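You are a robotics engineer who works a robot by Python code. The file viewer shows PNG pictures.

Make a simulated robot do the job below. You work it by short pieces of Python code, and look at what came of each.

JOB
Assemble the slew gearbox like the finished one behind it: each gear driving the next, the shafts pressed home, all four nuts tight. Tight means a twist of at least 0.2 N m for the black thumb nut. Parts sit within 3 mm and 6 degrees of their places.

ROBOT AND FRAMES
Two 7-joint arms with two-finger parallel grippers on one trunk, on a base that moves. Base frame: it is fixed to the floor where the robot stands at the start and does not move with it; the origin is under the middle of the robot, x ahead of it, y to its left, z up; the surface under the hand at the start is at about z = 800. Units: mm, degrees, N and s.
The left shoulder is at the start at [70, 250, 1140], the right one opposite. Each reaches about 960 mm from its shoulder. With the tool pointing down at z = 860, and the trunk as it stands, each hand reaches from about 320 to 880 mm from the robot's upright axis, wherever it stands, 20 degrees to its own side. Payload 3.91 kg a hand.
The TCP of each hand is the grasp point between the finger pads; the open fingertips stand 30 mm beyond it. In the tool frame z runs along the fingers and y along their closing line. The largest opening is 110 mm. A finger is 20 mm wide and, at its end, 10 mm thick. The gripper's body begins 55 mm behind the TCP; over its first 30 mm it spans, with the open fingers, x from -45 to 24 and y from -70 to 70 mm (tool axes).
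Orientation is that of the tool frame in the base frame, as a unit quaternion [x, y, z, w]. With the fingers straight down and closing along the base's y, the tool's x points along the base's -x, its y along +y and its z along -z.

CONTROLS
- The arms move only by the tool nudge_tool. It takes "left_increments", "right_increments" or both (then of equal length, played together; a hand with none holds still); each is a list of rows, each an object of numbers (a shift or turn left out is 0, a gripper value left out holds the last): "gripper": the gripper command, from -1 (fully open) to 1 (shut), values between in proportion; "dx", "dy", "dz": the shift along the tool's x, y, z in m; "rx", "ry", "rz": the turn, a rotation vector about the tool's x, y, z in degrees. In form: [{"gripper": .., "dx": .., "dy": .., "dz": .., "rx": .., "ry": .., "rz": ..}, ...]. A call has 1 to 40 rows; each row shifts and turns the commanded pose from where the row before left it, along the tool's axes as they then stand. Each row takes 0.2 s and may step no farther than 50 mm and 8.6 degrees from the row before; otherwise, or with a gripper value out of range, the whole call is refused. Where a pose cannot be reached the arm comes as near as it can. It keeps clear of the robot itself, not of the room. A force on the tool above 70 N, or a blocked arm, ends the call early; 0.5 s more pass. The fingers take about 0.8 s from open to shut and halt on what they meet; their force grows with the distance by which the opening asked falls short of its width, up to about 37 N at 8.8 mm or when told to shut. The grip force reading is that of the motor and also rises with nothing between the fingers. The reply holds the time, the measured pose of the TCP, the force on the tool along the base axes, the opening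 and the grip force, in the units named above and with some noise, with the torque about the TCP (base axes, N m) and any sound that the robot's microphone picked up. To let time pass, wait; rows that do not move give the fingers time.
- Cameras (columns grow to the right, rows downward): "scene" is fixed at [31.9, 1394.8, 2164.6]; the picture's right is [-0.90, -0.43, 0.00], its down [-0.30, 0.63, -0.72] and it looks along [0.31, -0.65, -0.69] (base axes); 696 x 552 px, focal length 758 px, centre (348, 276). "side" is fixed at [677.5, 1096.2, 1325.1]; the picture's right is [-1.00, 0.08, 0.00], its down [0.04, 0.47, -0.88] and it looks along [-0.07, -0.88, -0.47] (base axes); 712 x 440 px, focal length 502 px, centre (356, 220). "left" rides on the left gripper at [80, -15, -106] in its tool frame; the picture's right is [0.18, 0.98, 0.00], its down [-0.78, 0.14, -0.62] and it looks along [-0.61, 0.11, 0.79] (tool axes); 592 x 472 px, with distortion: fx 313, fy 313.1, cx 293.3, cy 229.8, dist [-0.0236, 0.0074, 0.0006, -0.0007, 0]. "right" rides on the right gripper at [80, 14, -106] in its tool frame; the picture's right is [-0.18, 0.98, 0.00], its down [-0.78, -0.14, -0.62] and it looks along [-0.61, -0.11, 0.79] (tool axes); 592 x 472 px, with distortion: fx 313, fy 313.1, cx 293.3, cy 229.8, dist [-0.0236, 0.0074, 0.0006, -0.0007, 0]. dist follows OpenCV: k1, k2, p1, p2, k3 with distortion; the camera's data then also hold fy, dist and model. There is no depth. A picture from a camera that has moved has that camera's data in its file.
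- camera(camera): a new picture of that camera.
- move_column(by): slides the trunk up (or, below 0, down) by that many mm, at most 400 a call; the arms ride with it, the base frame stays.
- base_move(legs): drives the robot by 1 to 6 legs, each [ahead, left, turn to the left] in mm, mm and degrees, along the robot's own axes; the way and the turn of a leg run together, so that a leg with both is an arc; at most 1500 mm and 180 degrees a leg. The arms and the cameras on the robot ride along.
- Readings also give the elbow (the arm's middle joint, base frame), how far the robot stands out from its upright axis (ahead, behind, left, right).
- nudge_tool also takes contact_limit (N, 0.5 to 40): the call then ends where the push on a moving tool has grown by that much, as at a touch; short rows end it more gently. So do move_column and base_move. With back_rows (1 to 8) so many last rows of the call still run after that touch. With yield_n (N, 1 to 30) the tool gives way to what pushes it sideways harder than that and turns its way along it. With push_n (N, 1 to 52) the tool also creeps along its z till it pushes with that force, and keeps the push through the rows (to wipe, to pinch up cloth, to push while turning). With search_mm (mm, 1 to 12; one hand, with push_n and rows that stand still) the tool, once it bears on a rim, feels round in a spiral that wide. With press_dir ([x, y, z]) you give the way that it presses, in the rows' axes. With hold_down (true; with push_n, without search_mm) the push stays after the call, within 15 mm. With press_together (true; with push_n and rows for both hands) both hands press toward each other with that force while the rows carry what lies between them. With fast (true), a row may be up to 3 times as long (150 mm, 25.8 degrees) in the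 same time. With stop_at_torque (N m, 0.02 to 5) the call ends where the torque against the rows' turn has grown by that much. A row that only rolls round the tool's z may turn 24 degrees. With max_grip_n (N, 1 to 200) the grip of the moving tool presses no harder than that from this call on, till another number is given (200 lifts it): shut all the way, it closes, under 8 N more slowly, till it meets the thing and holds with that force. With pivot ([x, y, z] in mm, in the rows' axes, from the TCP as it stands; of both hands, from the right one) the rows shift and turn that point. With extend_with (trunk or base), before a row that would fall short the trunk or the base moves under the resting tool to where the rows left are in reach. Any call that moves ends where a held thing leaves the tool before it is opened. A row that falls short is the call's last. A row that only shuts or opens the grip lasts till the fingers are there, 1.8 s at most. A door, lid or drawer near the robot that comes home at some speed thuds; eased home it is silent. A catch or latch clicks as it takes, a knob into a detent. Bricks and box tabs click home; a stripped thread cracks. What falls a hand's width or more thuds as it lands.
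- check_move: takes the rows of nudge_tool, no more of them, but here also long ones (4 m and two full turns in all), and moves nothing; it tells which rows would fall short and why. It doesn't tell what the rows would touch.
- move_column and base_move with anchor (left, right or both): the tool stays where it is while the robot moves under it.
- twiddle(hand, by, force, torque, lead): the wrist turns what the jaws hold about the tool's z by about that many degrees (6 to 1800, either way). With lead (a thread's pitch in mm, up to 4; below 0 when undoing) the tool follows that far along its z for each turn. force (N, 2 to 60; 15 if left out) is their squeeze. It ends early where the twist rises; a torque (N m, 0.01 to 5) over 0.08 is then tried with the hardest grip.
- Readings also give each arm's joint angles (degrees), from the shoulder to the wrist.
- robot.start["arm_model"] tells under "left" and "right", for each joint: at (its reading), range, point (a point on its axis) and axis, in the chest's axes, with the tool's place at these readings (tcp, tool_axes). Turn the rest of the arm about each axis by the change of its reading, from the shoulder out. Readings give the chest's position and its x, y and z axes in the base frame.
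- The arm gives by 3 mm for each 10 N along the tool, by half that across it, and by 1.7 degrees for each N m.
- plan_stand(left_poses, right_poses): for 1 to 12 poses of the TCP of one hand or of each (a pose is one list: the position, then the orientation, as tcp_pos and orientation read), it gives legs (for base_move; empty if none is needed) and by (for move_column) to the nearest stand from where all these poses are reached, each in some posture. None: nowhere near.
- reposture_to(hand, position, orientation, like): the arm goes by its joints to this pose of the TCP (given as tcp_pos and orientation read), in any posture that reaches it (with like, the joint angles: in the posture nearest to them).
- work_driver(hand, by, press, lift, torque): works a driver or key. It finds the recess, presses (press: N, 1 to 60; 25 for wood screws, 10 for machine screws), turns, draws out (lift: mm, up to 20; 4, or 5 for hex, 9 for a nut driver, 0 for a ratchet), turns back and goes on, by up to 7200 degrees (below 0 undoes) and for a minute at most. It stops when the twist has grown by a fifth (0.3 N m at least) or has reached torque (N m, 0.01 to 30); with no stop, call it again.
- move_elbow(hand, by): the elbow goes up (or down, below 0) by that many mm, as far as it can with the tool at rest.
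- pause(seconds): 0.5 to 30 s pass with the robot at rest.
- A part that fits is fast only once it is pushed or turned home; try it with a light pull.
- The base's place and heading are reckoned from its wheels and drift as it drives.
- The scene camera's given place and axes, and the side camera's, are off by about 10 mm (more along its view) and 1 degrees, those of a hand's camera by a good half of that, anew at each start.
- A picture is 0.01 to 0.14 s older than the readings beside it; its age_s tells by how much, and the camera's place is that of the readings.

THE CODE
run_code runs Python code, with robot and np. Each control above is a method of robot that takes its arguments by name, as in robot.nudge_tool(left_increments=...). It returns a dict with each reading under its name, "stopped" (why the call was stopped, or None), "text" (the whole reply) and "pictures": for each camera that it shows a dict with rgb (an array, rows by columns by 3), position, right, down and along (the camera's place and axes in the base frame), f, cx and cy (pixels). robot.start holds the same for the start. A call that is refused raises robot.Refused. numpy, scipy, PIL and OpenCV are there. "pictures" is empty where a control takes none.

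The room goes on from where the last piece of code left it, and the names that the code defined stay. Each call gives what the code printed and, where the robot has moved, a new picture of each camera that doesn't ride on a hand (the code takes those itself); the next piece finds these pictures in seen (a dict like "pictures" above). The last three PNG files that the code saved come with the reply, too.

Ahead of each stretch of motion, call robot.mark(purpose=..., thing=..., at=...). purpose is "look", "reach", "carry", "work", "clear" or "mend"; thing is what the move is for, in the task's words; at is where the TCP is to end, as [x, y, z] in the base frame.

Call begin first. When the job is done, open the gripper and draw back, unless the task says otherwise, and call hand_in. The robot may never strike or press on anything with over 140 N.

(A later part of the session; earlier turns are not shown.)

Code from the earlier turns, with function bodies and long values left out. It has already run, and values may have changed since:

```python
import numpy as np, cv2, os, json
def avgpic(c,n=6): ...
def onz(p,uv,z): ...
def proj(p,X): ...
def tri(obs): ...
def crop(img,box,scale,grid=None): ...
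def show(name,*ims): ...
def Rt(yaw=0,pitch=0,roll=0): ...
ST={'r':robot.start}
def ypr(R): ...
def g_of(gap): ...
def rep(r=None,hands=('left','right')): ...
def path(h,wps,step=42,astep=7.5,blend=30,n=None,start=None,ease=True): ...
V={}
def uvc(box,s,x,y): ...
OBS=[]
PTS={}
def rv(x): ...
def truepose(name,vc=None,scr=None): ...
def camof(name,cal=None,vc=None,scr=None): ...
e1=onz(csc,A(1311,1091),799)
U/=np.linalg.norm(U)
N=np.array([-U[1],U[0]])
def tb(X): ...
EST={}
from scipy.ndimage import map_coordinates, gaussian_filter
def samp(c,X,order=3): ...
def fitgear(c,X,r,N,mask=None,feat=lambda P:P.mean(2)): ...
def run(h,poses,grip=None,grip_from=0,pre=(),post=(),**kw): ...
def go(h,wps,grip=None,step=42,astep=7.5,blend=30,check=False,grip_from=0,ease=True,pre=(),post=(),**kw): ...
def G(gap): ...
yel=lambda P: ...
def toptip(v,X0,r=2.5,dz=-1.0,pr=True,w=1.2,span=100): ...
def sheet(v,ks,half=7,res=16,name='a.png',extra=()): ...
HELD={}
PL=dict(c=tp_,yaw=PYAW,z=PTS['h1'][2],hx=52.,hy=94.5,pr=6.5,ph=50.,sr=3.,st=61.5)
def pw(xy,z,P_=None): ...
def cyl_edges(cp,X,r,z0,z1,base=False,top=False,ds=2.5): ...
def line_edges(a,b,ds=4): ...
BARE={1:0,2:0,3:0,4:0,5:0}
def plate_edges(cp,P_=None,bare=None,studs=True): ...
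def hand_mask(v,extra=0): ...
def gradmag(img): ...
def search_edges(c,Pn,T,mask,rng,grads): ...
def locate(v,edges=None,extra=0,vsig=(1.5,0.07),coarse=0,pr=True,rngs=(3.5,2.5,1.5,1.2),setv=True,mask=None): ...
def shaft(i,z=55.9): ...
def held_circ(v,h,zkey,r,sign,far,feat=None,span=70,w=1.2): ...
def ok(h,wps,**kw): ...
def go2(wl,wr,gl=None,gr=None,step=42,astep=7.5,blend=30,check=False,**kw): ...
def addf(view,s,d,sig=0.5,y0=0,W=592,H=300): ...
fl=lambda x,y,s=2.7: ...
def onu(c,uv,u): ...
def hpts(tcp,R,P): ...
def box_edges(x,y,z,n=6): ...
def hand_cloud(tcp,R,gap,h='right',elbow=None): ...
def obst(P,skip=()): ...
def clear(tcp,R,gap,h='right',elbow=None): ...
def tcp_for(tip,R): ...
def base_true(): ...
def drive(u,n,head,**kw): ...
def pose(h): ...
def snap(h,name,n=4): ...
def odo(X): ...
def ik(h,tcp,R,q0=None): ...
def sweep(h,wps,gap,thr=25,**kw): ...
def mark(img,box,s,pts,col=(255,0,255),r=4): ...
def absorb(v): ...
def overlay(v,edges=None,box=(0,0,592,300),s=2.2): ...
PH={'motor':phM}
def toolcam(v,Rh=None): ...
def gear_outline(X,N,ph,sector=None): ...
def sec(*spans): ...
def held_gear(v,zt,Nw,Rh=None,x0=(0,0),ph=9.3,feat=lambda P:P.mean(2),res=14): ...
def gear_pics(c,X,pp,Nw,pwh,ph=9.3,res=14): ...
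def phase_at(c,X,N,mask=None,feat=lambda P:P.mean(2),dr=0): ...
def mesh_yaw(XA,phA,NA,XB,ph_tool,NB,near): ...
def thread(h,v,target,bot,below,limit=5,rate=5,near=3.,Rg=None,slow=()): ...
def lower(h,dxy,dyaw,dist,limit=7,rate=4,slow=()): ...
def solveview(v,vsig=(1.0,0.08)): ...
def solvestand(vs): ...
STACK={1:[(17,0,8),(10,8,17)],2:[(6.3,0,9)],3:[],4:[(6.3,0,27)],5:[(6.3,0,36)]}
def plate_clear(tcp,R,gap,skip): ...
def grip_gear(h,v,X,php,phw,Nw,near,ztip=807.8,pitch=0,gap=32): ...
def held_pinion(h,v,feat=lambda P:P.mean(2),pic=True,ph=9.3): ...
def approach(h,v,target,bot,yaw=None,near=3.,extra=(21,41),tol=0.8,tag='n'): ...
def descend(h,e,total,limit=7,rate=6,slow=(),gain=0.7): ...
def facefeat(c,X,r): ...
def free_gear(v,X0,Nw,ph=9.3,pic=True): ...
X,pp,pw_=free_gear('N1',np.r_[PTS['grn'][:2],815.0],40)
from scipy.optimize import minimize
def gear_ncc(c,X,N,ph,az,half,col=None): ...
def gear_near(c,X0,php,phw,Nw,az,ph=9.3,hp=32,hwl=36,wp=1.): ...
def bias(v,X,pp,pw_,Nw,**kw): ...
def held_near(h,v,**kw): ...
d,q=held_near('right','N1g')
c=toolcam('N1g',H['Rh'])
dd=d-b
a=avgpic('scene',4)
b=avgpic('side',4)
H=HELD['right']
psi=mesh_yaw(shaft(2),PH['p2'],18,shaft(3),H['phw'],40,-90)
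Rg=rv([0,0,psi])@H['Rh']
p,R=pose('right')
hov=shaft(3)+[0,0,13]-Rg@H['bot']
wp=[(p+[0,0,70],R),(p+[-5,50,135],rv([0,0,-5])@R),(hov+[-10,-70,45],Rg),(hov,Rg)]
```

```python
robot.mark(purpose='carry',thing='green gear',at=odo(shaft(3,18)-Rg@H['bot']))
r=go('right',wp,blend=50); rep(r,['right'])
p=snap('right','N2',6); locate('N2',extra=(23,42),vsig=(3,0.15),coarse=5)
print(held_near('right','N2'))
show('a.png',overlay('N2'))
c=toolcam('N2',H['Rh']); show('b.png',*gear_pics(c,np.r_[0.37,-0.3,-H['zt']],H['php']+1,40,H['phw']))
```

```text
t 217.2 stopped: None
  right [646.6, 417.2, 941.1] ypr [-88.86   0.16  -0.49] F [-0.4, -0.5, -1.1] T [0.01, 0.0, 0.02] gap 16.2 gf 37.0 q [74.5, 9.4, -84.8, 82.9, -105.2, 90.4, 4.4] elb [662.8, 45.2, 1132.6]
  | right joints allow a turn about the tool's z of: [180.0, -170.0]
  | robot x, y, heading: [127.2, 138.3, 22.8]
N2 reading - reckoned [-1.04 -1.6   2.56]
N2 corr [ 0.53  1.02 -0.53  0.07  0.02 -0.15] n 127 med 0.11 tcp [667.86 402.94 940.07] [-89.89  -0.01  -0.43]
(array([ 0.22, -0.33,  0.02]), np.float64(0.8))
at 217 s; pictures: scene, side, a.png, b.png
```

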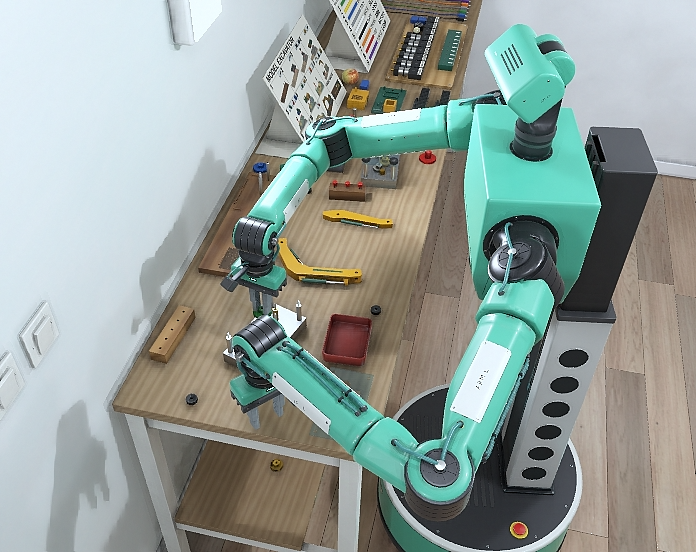

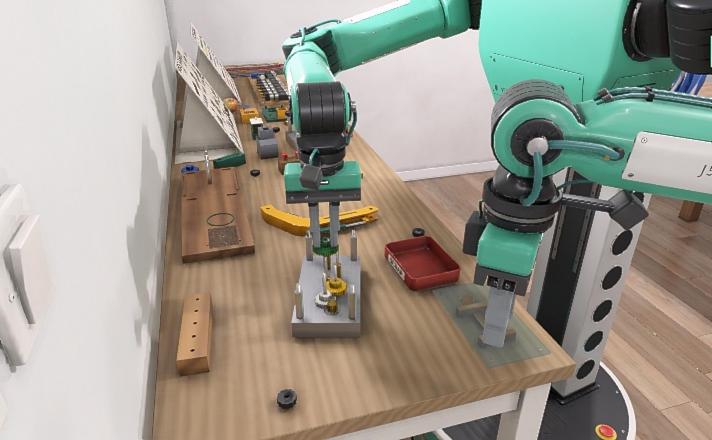

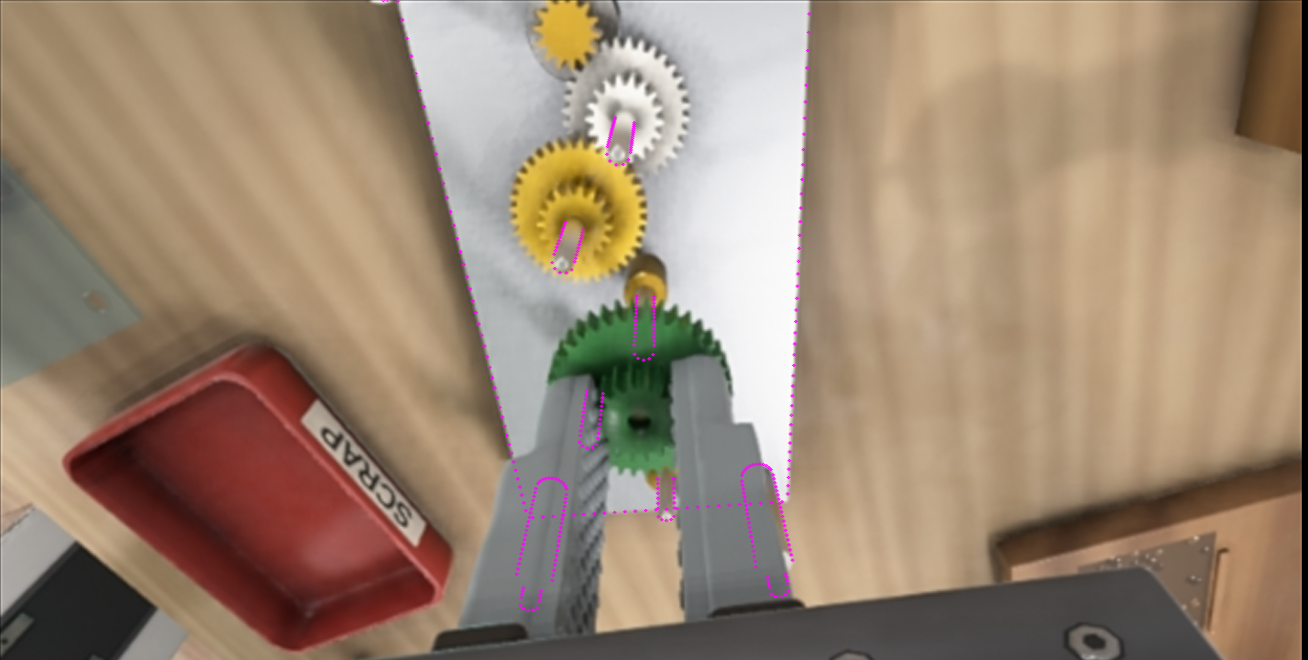

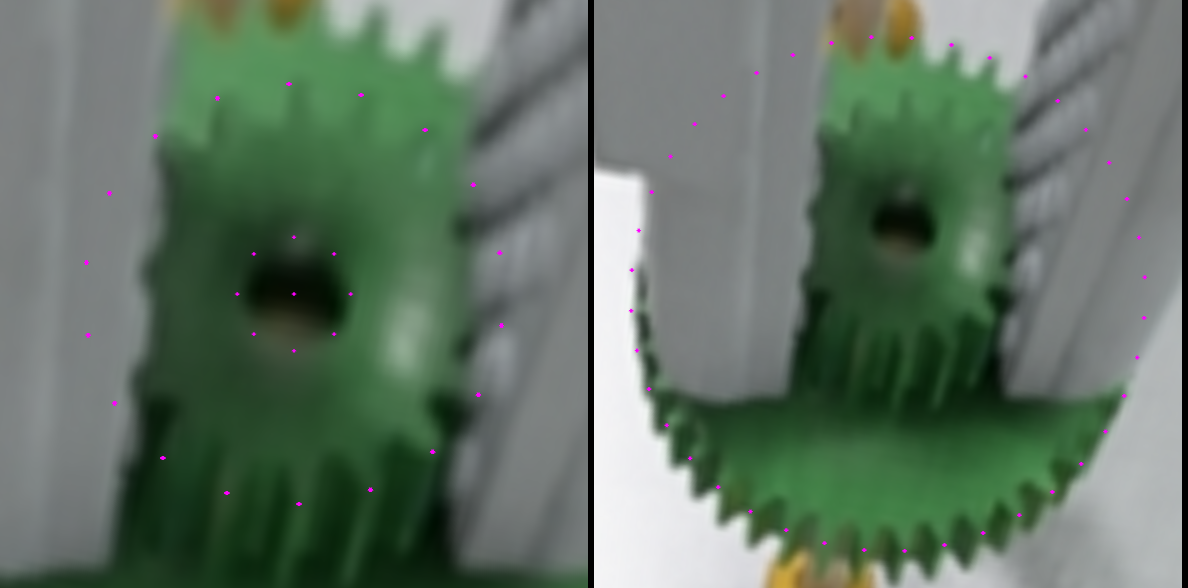

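```python
print(held_near('right','N1g'),held_near('right','N2'),dd)
c=camof('N2'); print(fitgear(c,shaft(2,26),9,18,mask=sec((90,150)),feat=facefeat(c,shaft(2,26),6.5)), fitgear(c,shaft(2,26),9,18,mask=sec((90,150))), shaft(2,26))
print(fitgear(c,shaft(2,16.7),18,36,feat=facefeat(c,shaft(2,16.7),14)))
show('a.png',*gear_pics(c,shaft(2,26),PH['p2'],36,0))
```

```text
(array([ 0.09, -0.31, -0.38]), np.float64(0.89)) (array([ 0.22, -0.33,  0.02]), np.float64(0.8)) [ 0.37 -0.21  0.98]
(array([653.54, 428.3 , 853.4 ]), np.float64(6.41589658845507), np.float64(0.27096254745551623)) (array([653.76, 428.05, 853.4 ]), np.float64(7.877822996038049), np.float64(0.33703967996777956)) [653.64 428.34 853.4 ]
(array([653.77, 428.09, 844.1 ]), np.float64(4.560321070805594), np.float64(0.3356086071964729))
at 217 s; pictures: a.png
```

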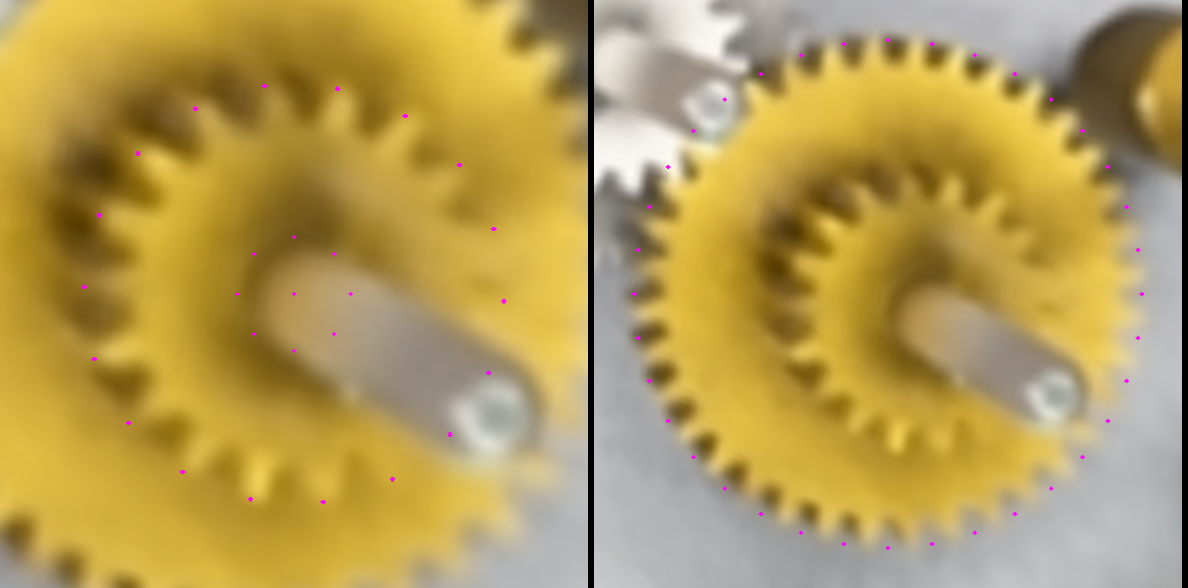

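```python
H['bot']=H['Rh'].T@np.r_[0.45,-0.3,-H['zt']-17]; H['phw']=3.9
psi=mesh_yaw(shaft(2),7.7,18,shaft(3),H['phw'],40,-90); print(psi)
e=approach('right','N2',shaft(3),H['bot'],psi,extra=(23,42)); print(ypr(truepose('N2n')[1]))
show('a.png',overlay('N2n'))
```

```text
-90.17628795516677
offset [-0.55 -0.52 15.04] dyaw -0.3
N2n reading - reckoned [-0.98 -0.97 -0.04]
N2n corr [ 0.67  1.3  -0.07  0.04  0.03 -0.04] n 127 med 0.1 tcp [668.12 403.79 927.92] [-90.4    0.08  -0.47]
now [-0.32  0.27  2.89]
[-90.4    0.08  -0.47]
at 218 s; pictures: scene, side, a.png
```

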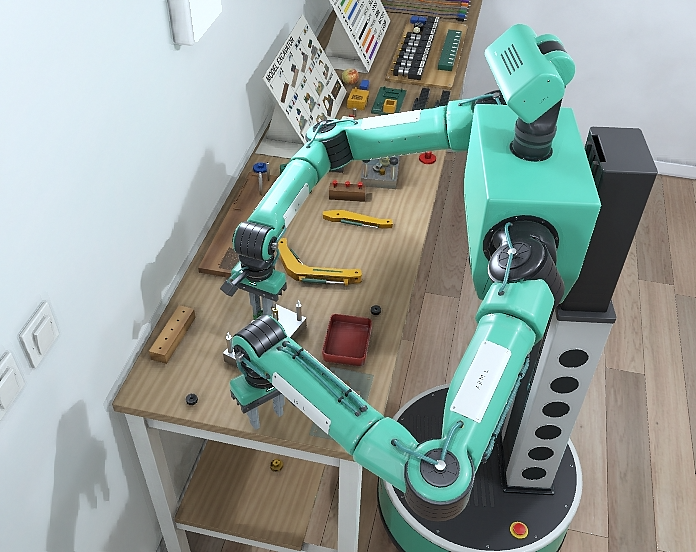

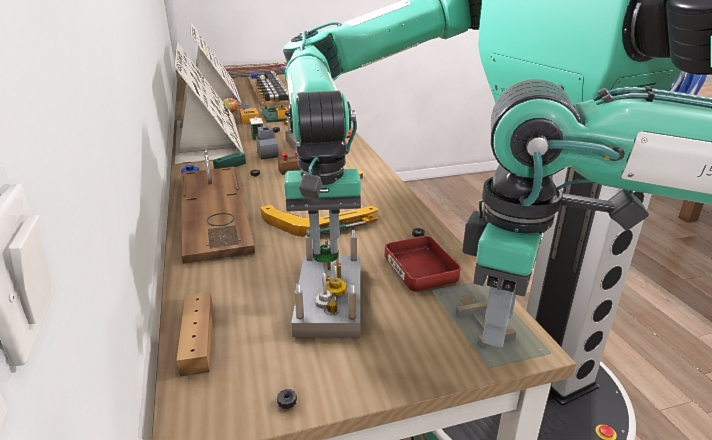

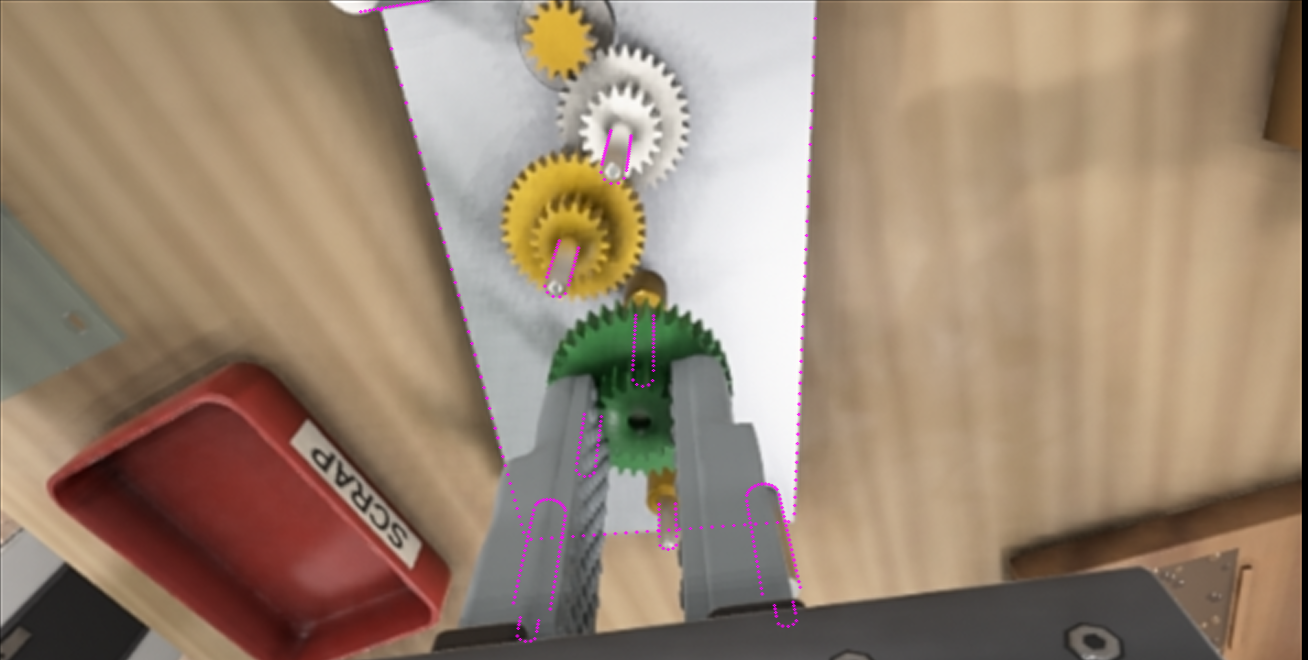

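```python
r=descend('right',e,55.9-18+1,slow=((28.5,32),))
print('bottom above plate',(pose('right')[0]+pose('right')[1]@H['bot'])[2]-PL['z'], r['right_tcp_pos'][2]-H['zt']-17-PL['z'])
p=snap('right','N3',4); show('a.png',overlay('N3'))
```

```text
t 221.4 stopped: None
  right [648.0, 417.8, 887.8] ypr [-89.51   0.08  -0.41] F [2.4, 1.5, 3.7] T [0.05, -0.11, 0.02] gap 16.2 gf 37.1 q [71.0, 8.8, -87.5, 80.1, -108.3, 86.2, 3.7] elb [656.5, 43.7, 1110.3]
  | right joints allow a turn about the tool's z of: [190.0, -170.0]
  | robot x, y, heading: [127.2, 138.3, 22.8]
bottom above plate 17.0 18.66902184318849
N3 reading - reckoned [-0.65 -0.97  1.57]
at 221 s; pictures: scene, side, a.png
```

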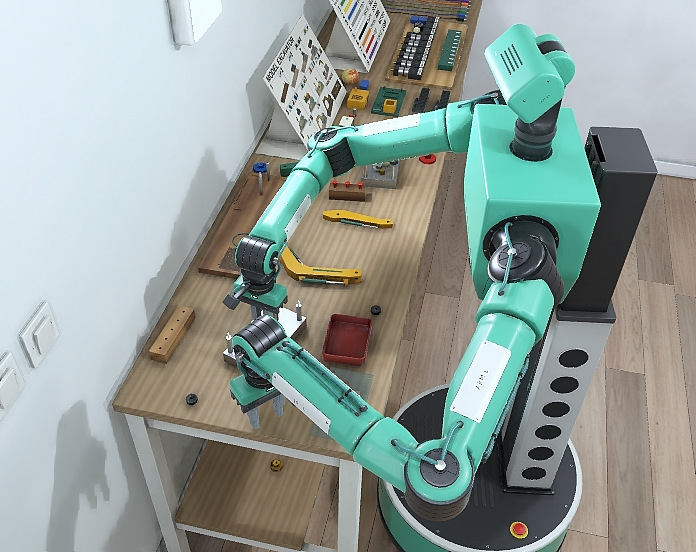

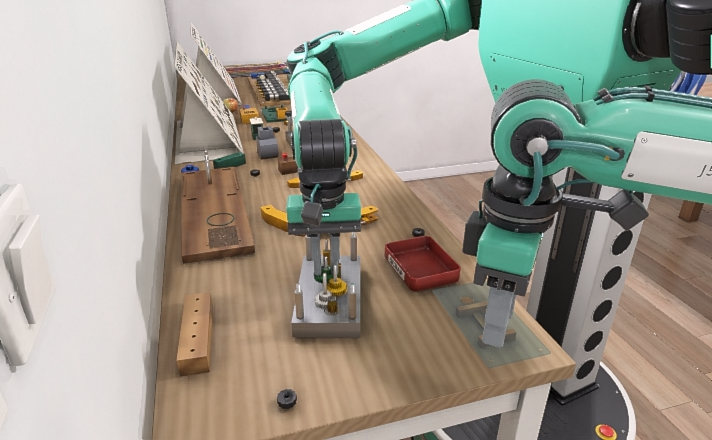

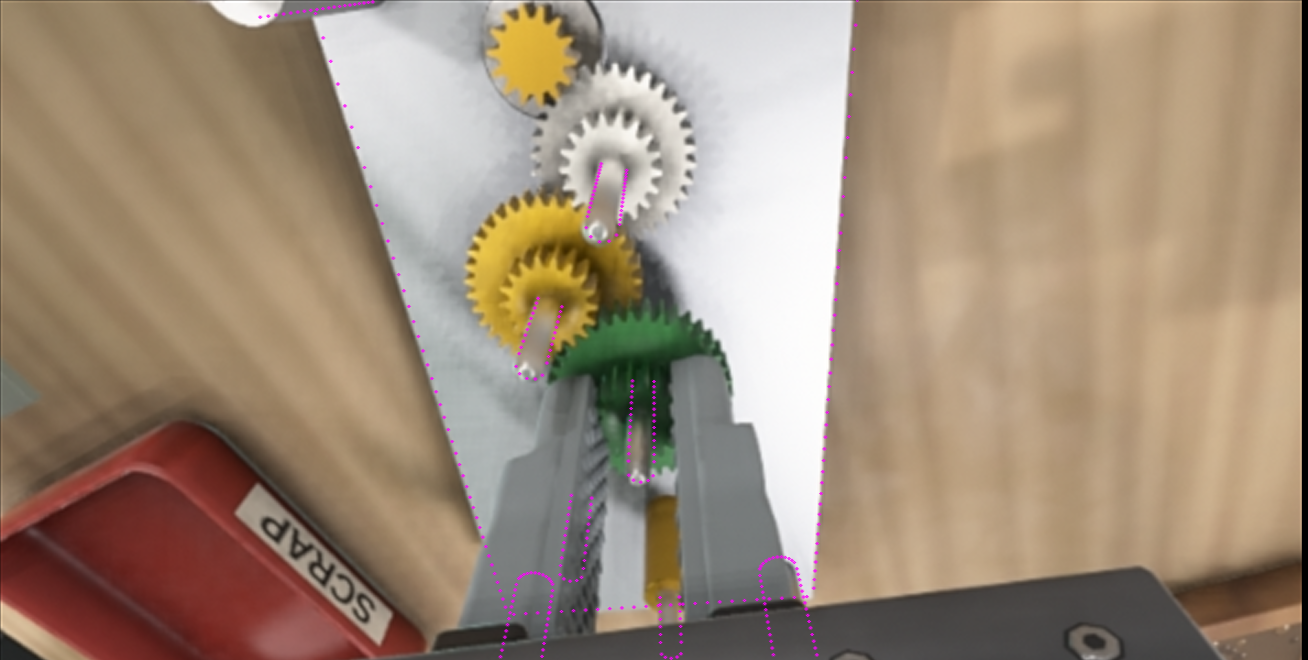

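```python
print([(o[0]) for o in OBS if o[1]=='blu'])
for k in V:
    try:
        c=camof(k); uv=proj(c,PTS['blu'])[0]; d=np.linalg.norm(c['position']-PTS['blu'])
        if 0<uv[0]<c['rgb'].shape[1] and 0<uv[1]<c['rgb'].shape[0] and (np.array(PTS['blu'])-c['position'])@c['along']>0: print(k,uv.round(0),round(d),tb(c['position']).round(0),round(c['position'][2]))
    except Exception as e: print(k,e)
a=avgpic('scene',6); b=avgpic('side',6)
show('a.png',crop(a['rgb'],(225,125,335,215),7),crop(b['rgb'],(160,120,280,200),7))
```

```text
['sc', 'sd', 'R1', 'T0r', 'T1', 'T2r']
R0 [287. 310.] 703 [676.  18.] 1240
R1 [344. 228.] 591 [1009.  -20.] 998
sc1 [260. 164.] 2308 [-861. -121.] 2155
sd1 [189. 165.] 1425 [-430.  463.] 1321
sc [260. 164.] 2308 [-861. -121.] 2155
sd [189. 165.] 1425 [-430.  463.] 1321
R2 [356. 319.] 783 [1016. -238.] 903
sd2 [189. 165.] 1425 [-430.  463.] 1321
T0r [231. 165.] 606 [787.  72.] 1193
T1 [333. 238.] 532 [991. 122.] 1143
T2r [349. 129.] 555 [1141.  203.] 1194
S1a [ 93. 331.] 318 [791. 272.] 963
S1b [ 75. 366.] 309 [792. 269.] 935
W5 [370. 325.] 537 [659. 155.] 1112
W6 [506. 432.] 825 [128. 351.] 1039
W7 [520. 450.] 816 [129. 351.] 1006
W9 [522. 434.] 820 [130. 352.] 1031
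Q4 [354. 307.] 618 [454. 212.] 1097
Q5 [486. 364.] 801 [152. 338.] 1020
Q6 [489. 375.] 796 [152. 343.] 1005
Q7 [489. 374.] 796 [152. 341.] 1006
Q8 [502. 403.] 785 [153. 339.] 954
Q9 [487. 366.] 800 [153. 340.] 1022
Y2 [419. 443.] 830 [135. 307.] 1042
Y2n [430. 450.] 827 [134. 309.] 1031
Y4 [428. 447.] 829 [134. 310.] 1038
N1 [501. 429.] 560 [845.  -4.] 971
N1g [516. 455.] 551 [843.  -2.] 941
N2 [545. 416.] 783 [175. 343.] 1042
N2n [553. 423.] 780 [175. 344.] 1029
N3 [568. 450.] 769 [176. 343.] 989
at 221 s; pictures: a.png
```

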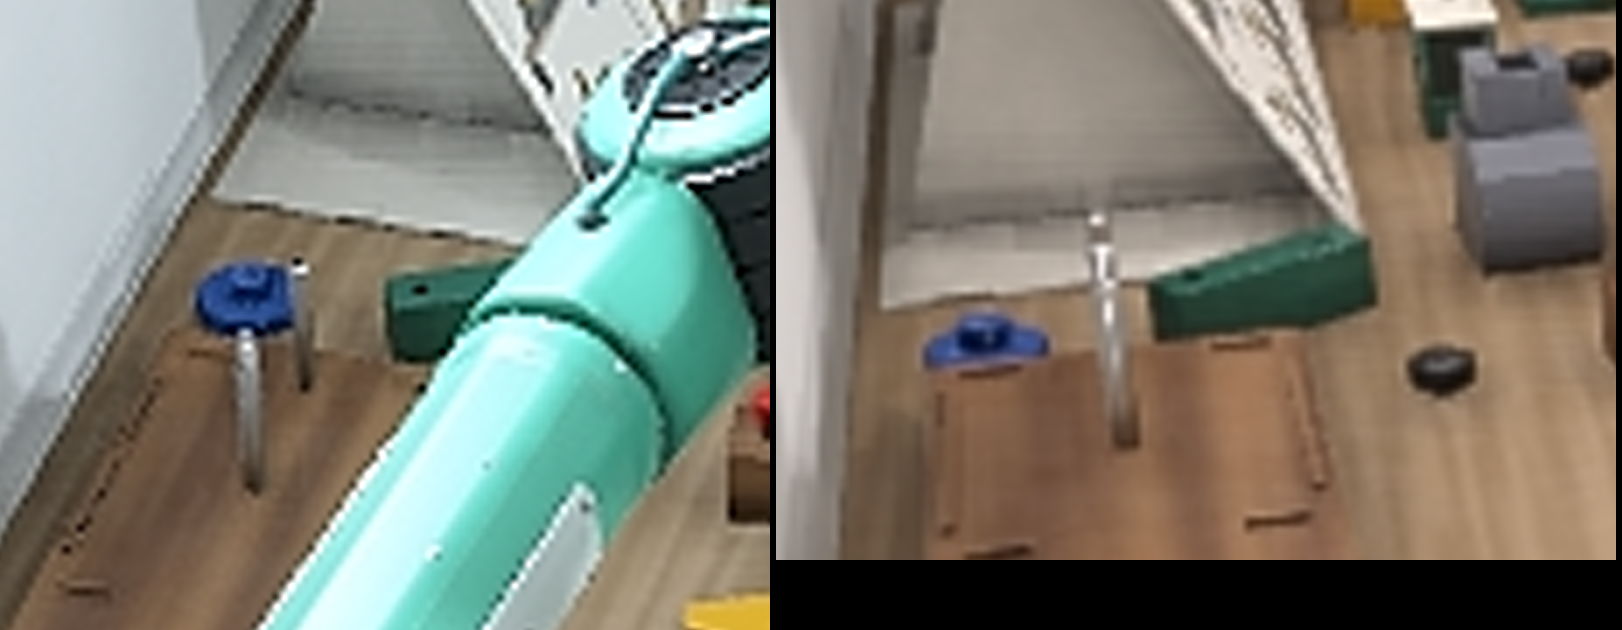

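```python
ims=[]
for k in ('T0r','T1','R1','T2r'):
    c=camof(k); u,v=proj(c,PTS['blu'])[0]; box=(int(u)-70,int(v)-50,int(u)+50,int(v)+50); print(k,box); ims.append(crop(c['rgb'],box,6))
show('a.png',*ims[:2]); show('b.png',*ims[2:])
c=camof('sc'); d_=camof('sd'); show('c.png',crop(c['rgb'],(225,125,335,215),7),crop(d_['rgb'],(160,120,280,200),7))
```

```text
T0r (161, 115, 281, 215)
T1 (262, 188, 382, 288)
R1 (274, 177, 394, 277)
T2r (279, 78, 399, 178)
at 221 s; pictures: a.png, b.png, c.png
```

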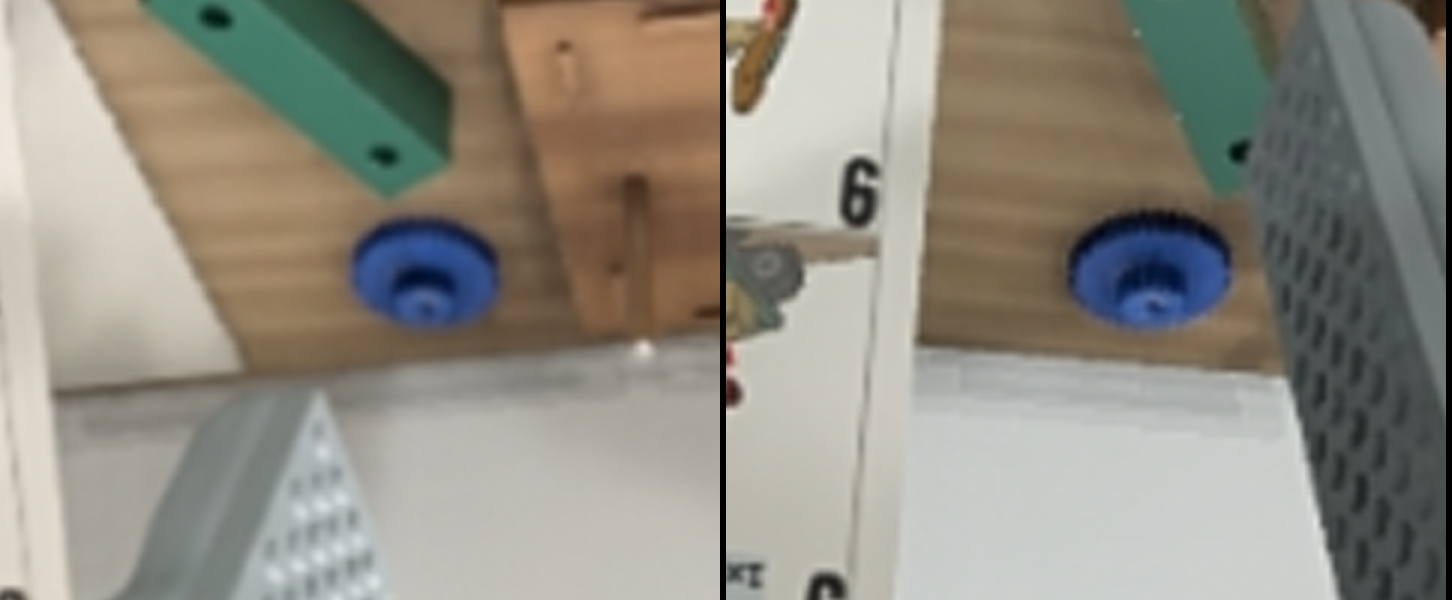

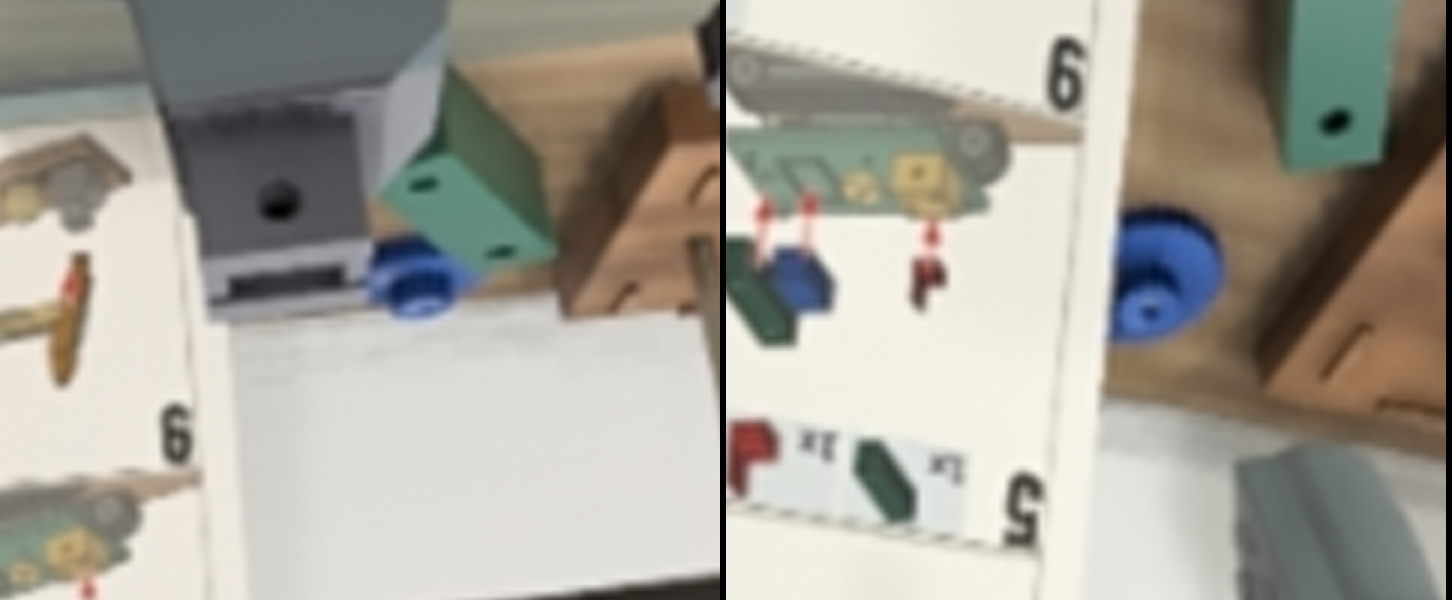

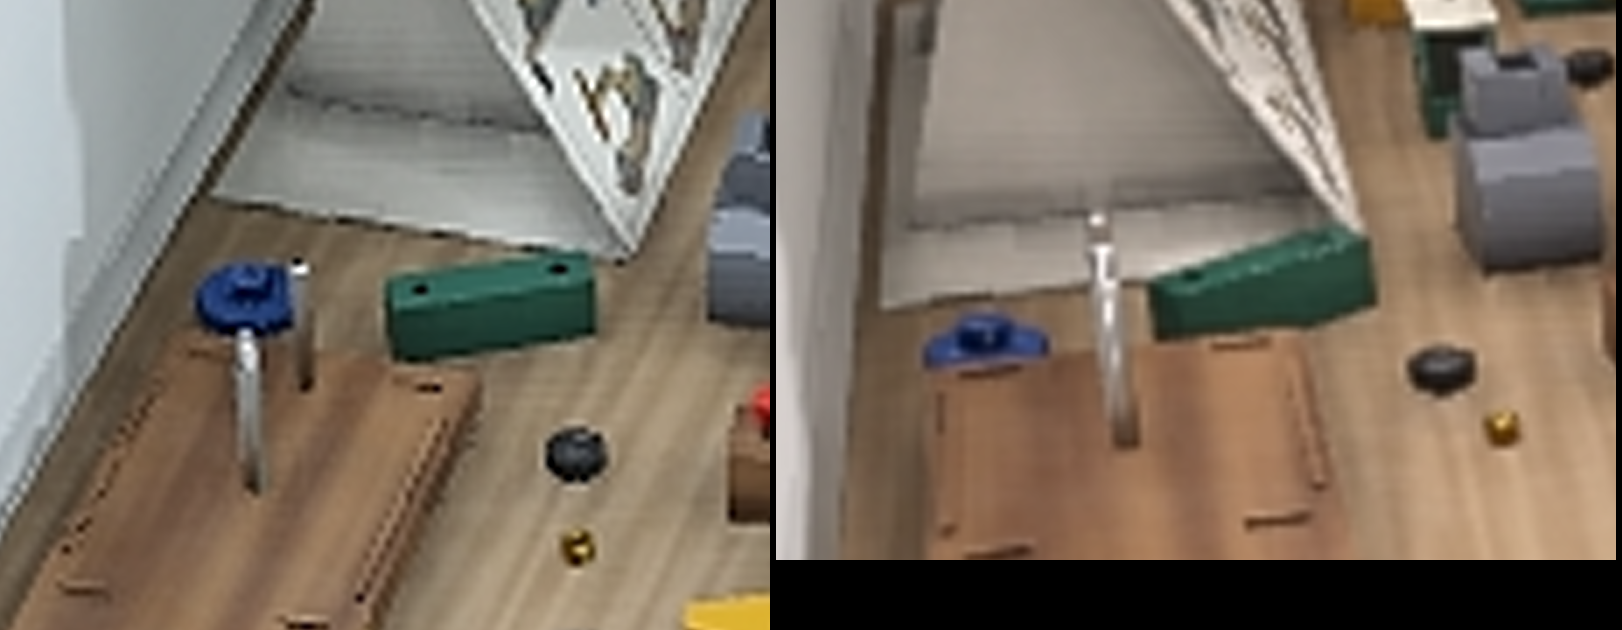

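```python
bs=(225,125,335,215); bd=(160,120,280,200); bt=(161,115,281,215)
csc=camof('sc'); csd=camof('sd'); cT=camof('T0r')
def T3(s=None,d=None,t=None):
    o=[]
    if s: o.append((csc,uvc(bs,7,*s)))
    if d: o.append((csd,uvc(bd,7,d[0]-776,d[1])))
    if t: o.append((cT,uvc(bt,6,*t)))
    X=tri(o); X=X[0] if isinstance(X,tuple) else X
    return X
for nm,a_ in dict(pin1=((299,268),(1098,215),(644,348)),pin1b=((306,387),None,(636,180)),pin2=((245,335),(1104,250),None),bh=((420,289),(1191,273),(384,154)),bh2=((557,268),None,(214,17)),pc=((215,197),(883,307),(243,372)),blu=((252,277),(982,322),(425,301))).items():
    X=T3(*a_); print(nm,X,tb(X),X[2])
for nm,xy,z in (('blk1',(388,198),828),('blk2',(452,162),828),('edge',(300,365),798),('edge',(600,345),798),('pc',(243,372),800),('pc0',(60,10),800),('board',(585,330),816),('board',(503,5),816)):
    X=onz(cT,uvc(bt,6,*xy),z); print(nm,tb(X))
print(tb(base_true()), ST['r']['chest position'])
```

```text
pin1 [ 954.65 -131.97  877.26] [828.49 482.64] 877.2605717805002
pin1b [ 955.4  -132.07  816.57] [828.74 483.36] 816.5694579927434
pin2 [940.75 -66.68 889.51] [761.74 482.45] 889.506218897819
bh [ 938.5  -201.72  827.3 ] [893.44 452.51] 827.3000019714186
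bh2 [ 894.06 -241.23  826.24] [922.98 400.91] 826.2399258997876
pc [1071.91 -254.58  799.02] [972.57 572.22] 799.024472840318
blu [1017.05 -193.25  813.43] [901.28 531.12] 813.4276499384213
blk1 [896.45 468.29]
blk2 [875.98 456.83]
edge [954.45 576.38]
edge [853.41 581.22]
pc [973.2  574.59]
pc0 [970.93 416.68]
board [853.92 549.68]
board [853.82 415.44]
[ 404.28 -258.06] [131.9, 144.5, 1239.3]
at 221 s; pictures: none, as the robot has not moved
```

```python
_obst0=obst
def obst(P,skip=()):
    D=_obst0(P); q=np.c_[(P[:,:2]-e1[:2])@U,(P[:,:2]-e1[:2])@N,P[:,2]]
    def cyl(u,n,r_,zt):
        dr=np.hypot(q[:,0]-u,q[:,1]-n)-r_; dz=q[:,2]-zt; return np.where((dr>0)&(dz>0),np.hypot(dr,dz),np.maximum(dr,dz)).min()
    D['pin1']=cyl(828.5,482.7,4,882); D['pin2']=cyl(761.7,482.5,5,894)
    D['block']=min(cyl(887+t*42,462-t*72,13,829) for t in np.linspace(0,1,8))
    m=np.array([-(1050-798),529-385.]); L=np.linalg.norm(m); m/=L; t_=np.array([m[1],-m[0]])
    f_=(q[:,1]-385)*m[0]+(q[:,2]-798)*m[1]; s_=(q[:,1]-385)*t_[0]+(q[:,2]-798)*t_[1]
    D['p1board']=np.sqrt(np.maximum(np.abs(f_+3)-3,0)**2+np.maximum(np.maximum(-s_,s_-L),0)**2+np.maximum(972-q[:,0],0)**2).min()
    D.pop('p2'); D.pop('apple'); return D
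EST['right']=V['N3']['dr']; p,R=pose('right'); XB=np.array([1017.1,-193.3,814.8])
for yaw in (-25,-15,-5,5,12):
  for pitch in (6,10):
    Rb=Rt(yaw,pitch); g=tcp_for(np.r_[XB[:2],808.5],Rb); hv=g-Rb[:,2]*45
    wp=[(p+[0,0,70],R),(p+[30,-80,110],rv([0,0,10])@R),(hv-Rb[:,2]*60+np.r_[-N*70-U*25,0],Rb),(hv,Rb),(g,Rb)]
    print(yaw,pitch,ok('right',wp,blend=50)); sweep('right',wp,32,blend=50)
```

```text
-25 6 True
clear {'p1': (18.5, 'body'), 'wall': (10.5, 'body'), 'pin1': (20.6, 'fing'), 'pin2': (36.1, 'fing'), 'block': (38.4, 'fing'), 'p1board': (24.9, 'body')} q [  68.   49.  -84.   41.  -95.   68. -140.] err 0.0
-25 10 True
clear {'p1': (22.1, 'body'), 'wall': (15.3, 'body'), 'pin1': (17.5, 'fing'), 'pin2': (38.3, 'fing'), 'block': (35.9, 'fing'), 'p1board': (30.5, 'body')} q [  68.   52.  -86.   47.  -98.   64. -135.] err 0.0
-15 6 True
clear {'p1': (15.7, 'body'), 'wall': (14.7, 'box'), 'pin1': (22.2, 'fing'), 'pin2': (37.3, 'fing'), 'block': (42.2, 'fing'), 'p1board': (24.1, 'body')} q [  68.   50.  -84.   42.  -94.   67. -151.] err 0.0
-15 10 True
clear {'p1': (18.5, 'body'), 'wall': (21.0, 'box'), 'pin1': (21.0, 'fing'), 'pin2': (40.3, 'fing'), 'block': (39.8, 'fing'), 'p1board': (25.9, 'body')} q [  68.   53.  -86.   48.  -97.   63. -146.] err 0.0
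-5 6 True
clear {'p1': (14.6, 'body'), 'wall': (15.7, 'box'), 'pin1': (24.4, 'fing'), 'pin2': (39.6, 'fing'), 'block': (45.1, 'fing'), 'p1board': (24.1, 'body')} q [  68.   50.  -84.   42.  -93.   66. -161.] err 0.0
-5 10 True
clear {'p1': (16.4, 'body'), 'wall': (22.4, 'box'), 'pin1': (24.0, 'fing'), 'pin2': (43.3, 'fing'), 'block': (42.7, 'fing'), 'p1board': (24.0, 'body')} q [  68.   53.  -86.   48.  -95.   62. -157.] err 0.0
5 6 True
clear {'p1': (15.3, 'body'), 'wall': (17.9, 'box'), 'pin1': (24.6, 'body'), 'pin2': (41.6, 'fing'), 'block': (45.3, 'fing'), 'p1board': (21.0, 'body')} q [  69.   51.  -86.   42.  -90.   66. -172.] err 0.2
5 10 True
clear {'p1': (16.0, 'body'), 'wall': (24.8, 'box'), 'pin1': (19.2, 'body'), 'pin2': (46.1, 'fing'), 'block': (42.9, 'fing'), 'p1board': (21.0, 'body')} q [  68.   54.  -86.   48.  -92.   61. -169.] err 0.0
right hand would fall short: row 22, 23, 24 (row 22: joint 7 at its end (1 is at the shoulder); short by 24.0 mm and 0.0 degrees; another posture of the arm reaches the last pose; with extend_with the robot looks for a place from which the rows are in reach)
12 6 False
clear {'p1': (16.6, 'body'), 'wall': (20.0, 'box'), 'pin1': (22.2, 'body'), 'pin2': (43.3, 'fing'), 'block': (43.2, 'fing'), 'p1board': (17.0, 'body')} q [  71.   53.  -92.   47.  -90.   62. -172.] err 8.1
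right hand would fall short: row 22, 23, 24 (row 22: joint 7 at its end (1 is at the shoulder); short by 6.0 mm and 0.0 degrees; another posture of the arm reaches the last pose; with extend_with the robot looks for a place from which the rows are in reach)
12 10 False
clear {'p1': (16.5, 'body'), 'wall': (27.0, 'box'), 'pin1': (18.4, 'body'), 'pin2': (48.2, 'fing'), 'block': (40.8, 'fing'), 'p1board': (17.0, 'body')} q [  71.   55.  -92.   50.  -90.   58. -172.] err 5.2
at 221 s; pictures: scene, side
```

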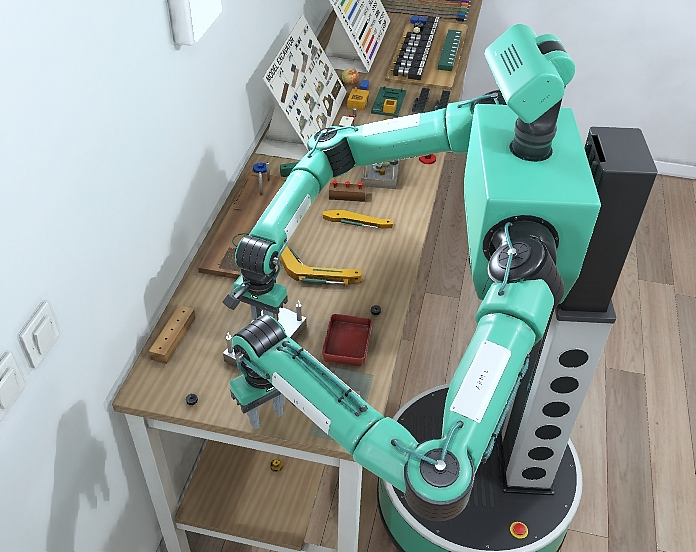

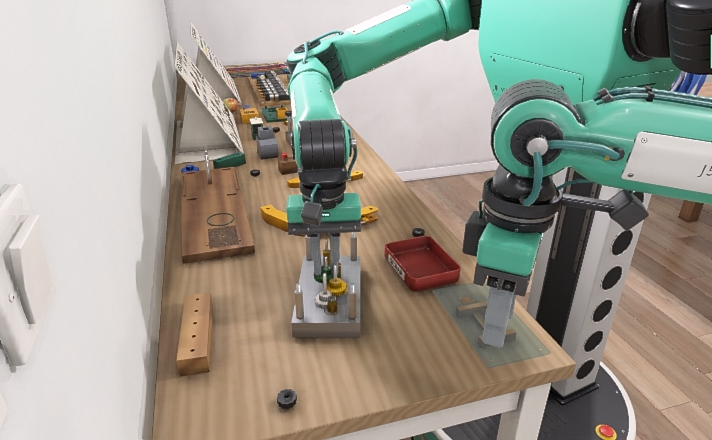

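```python
Rb=Rt(-12,8); g=tcp_for(np.r_[XB[:2],808.5],Rb); hv=g-Rb[:,2]*40
wp=[(p+[0,0,75],R),(p+[30,-80,115],rv([0,0,10])@R),(hv-Rb[:,2]*75+np.r_[-N*60-U*20,0],Rb),(hv,Rb)]
sweep('right',wp,32,blend=50)
robot.mark(purpose='clear',thing='green gear',at=odo(p+[0,0,60]))
ps_=path('right',wp,blend=50); k=next(i for i,(q,Q) in enumerate(ps_) if q[2]>p[2]+45)+1
r=run('right',ps_[:k],pre=[G(25)]); 
robot.mark(purpose='reach',thing='blue gear',at=odo(g))
if not r['stopped']: r=run('right',ps_[k:],grip=g_of(32))
rep(r,['right'])
BARE[3]=35; STACK[3]=[(6.3,0,18),(21,18,26),(10,26,35)]
pv=snap('right','B1',6); show('a.png',crop(pv['rgb'],(0,0,592,472),2))
X,php,phw=free_gear('B1',XB,44,pic=False); print(X,php,phw)
show('b.png',*gear_pics(camof('B1'),X,php,44,phw))
```

```text
clear {'p1': (18.7, 'body'), 'wall': (23.2, 'box'), 'pin1': (26.0, 'fing'), 'pin2': (44.2, 'fing'), 'block': (41.8, 'fing'), 'p1board': (23.2, 'body')} q [  71.   55.  -85.   52.  -96.   68. -148.] err 0.0
t 228.0 stopped: None
  right [997.4, -170.1, 877.2] ypr [-11.05   8.06   0.09] F [0.1, 0.6, -0.8] T [0.01, -0.01, -0.01] gap 31.8 gf 0.0 q [69.4, 55.5, -82.2, 52.6, -97.9, 68.5, -148.0] elb [624.5, -266.1, 1163.1]
  | right joints allow a turn about the tool's z of: [320.0, -20.0]
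  | robot x, y, heading: [127.2, 138.3, 22.8]
B1 reading - reckoned [ 0.73  0.94 -0.66]
B1 teeth 43 44 wheel [1019.13 -193.29  805.5 ] -4.08 0.38 pinion [1019.27 -193.4   814.8 ] -5.8 0.38 vs [ 2.17 -0.1   0.  ]
[1019.2  -193.35  814.8 ] -5.803797550066207 -4.082465871144828
at 228 s; pictures: scene, side, a.png, b.png
```

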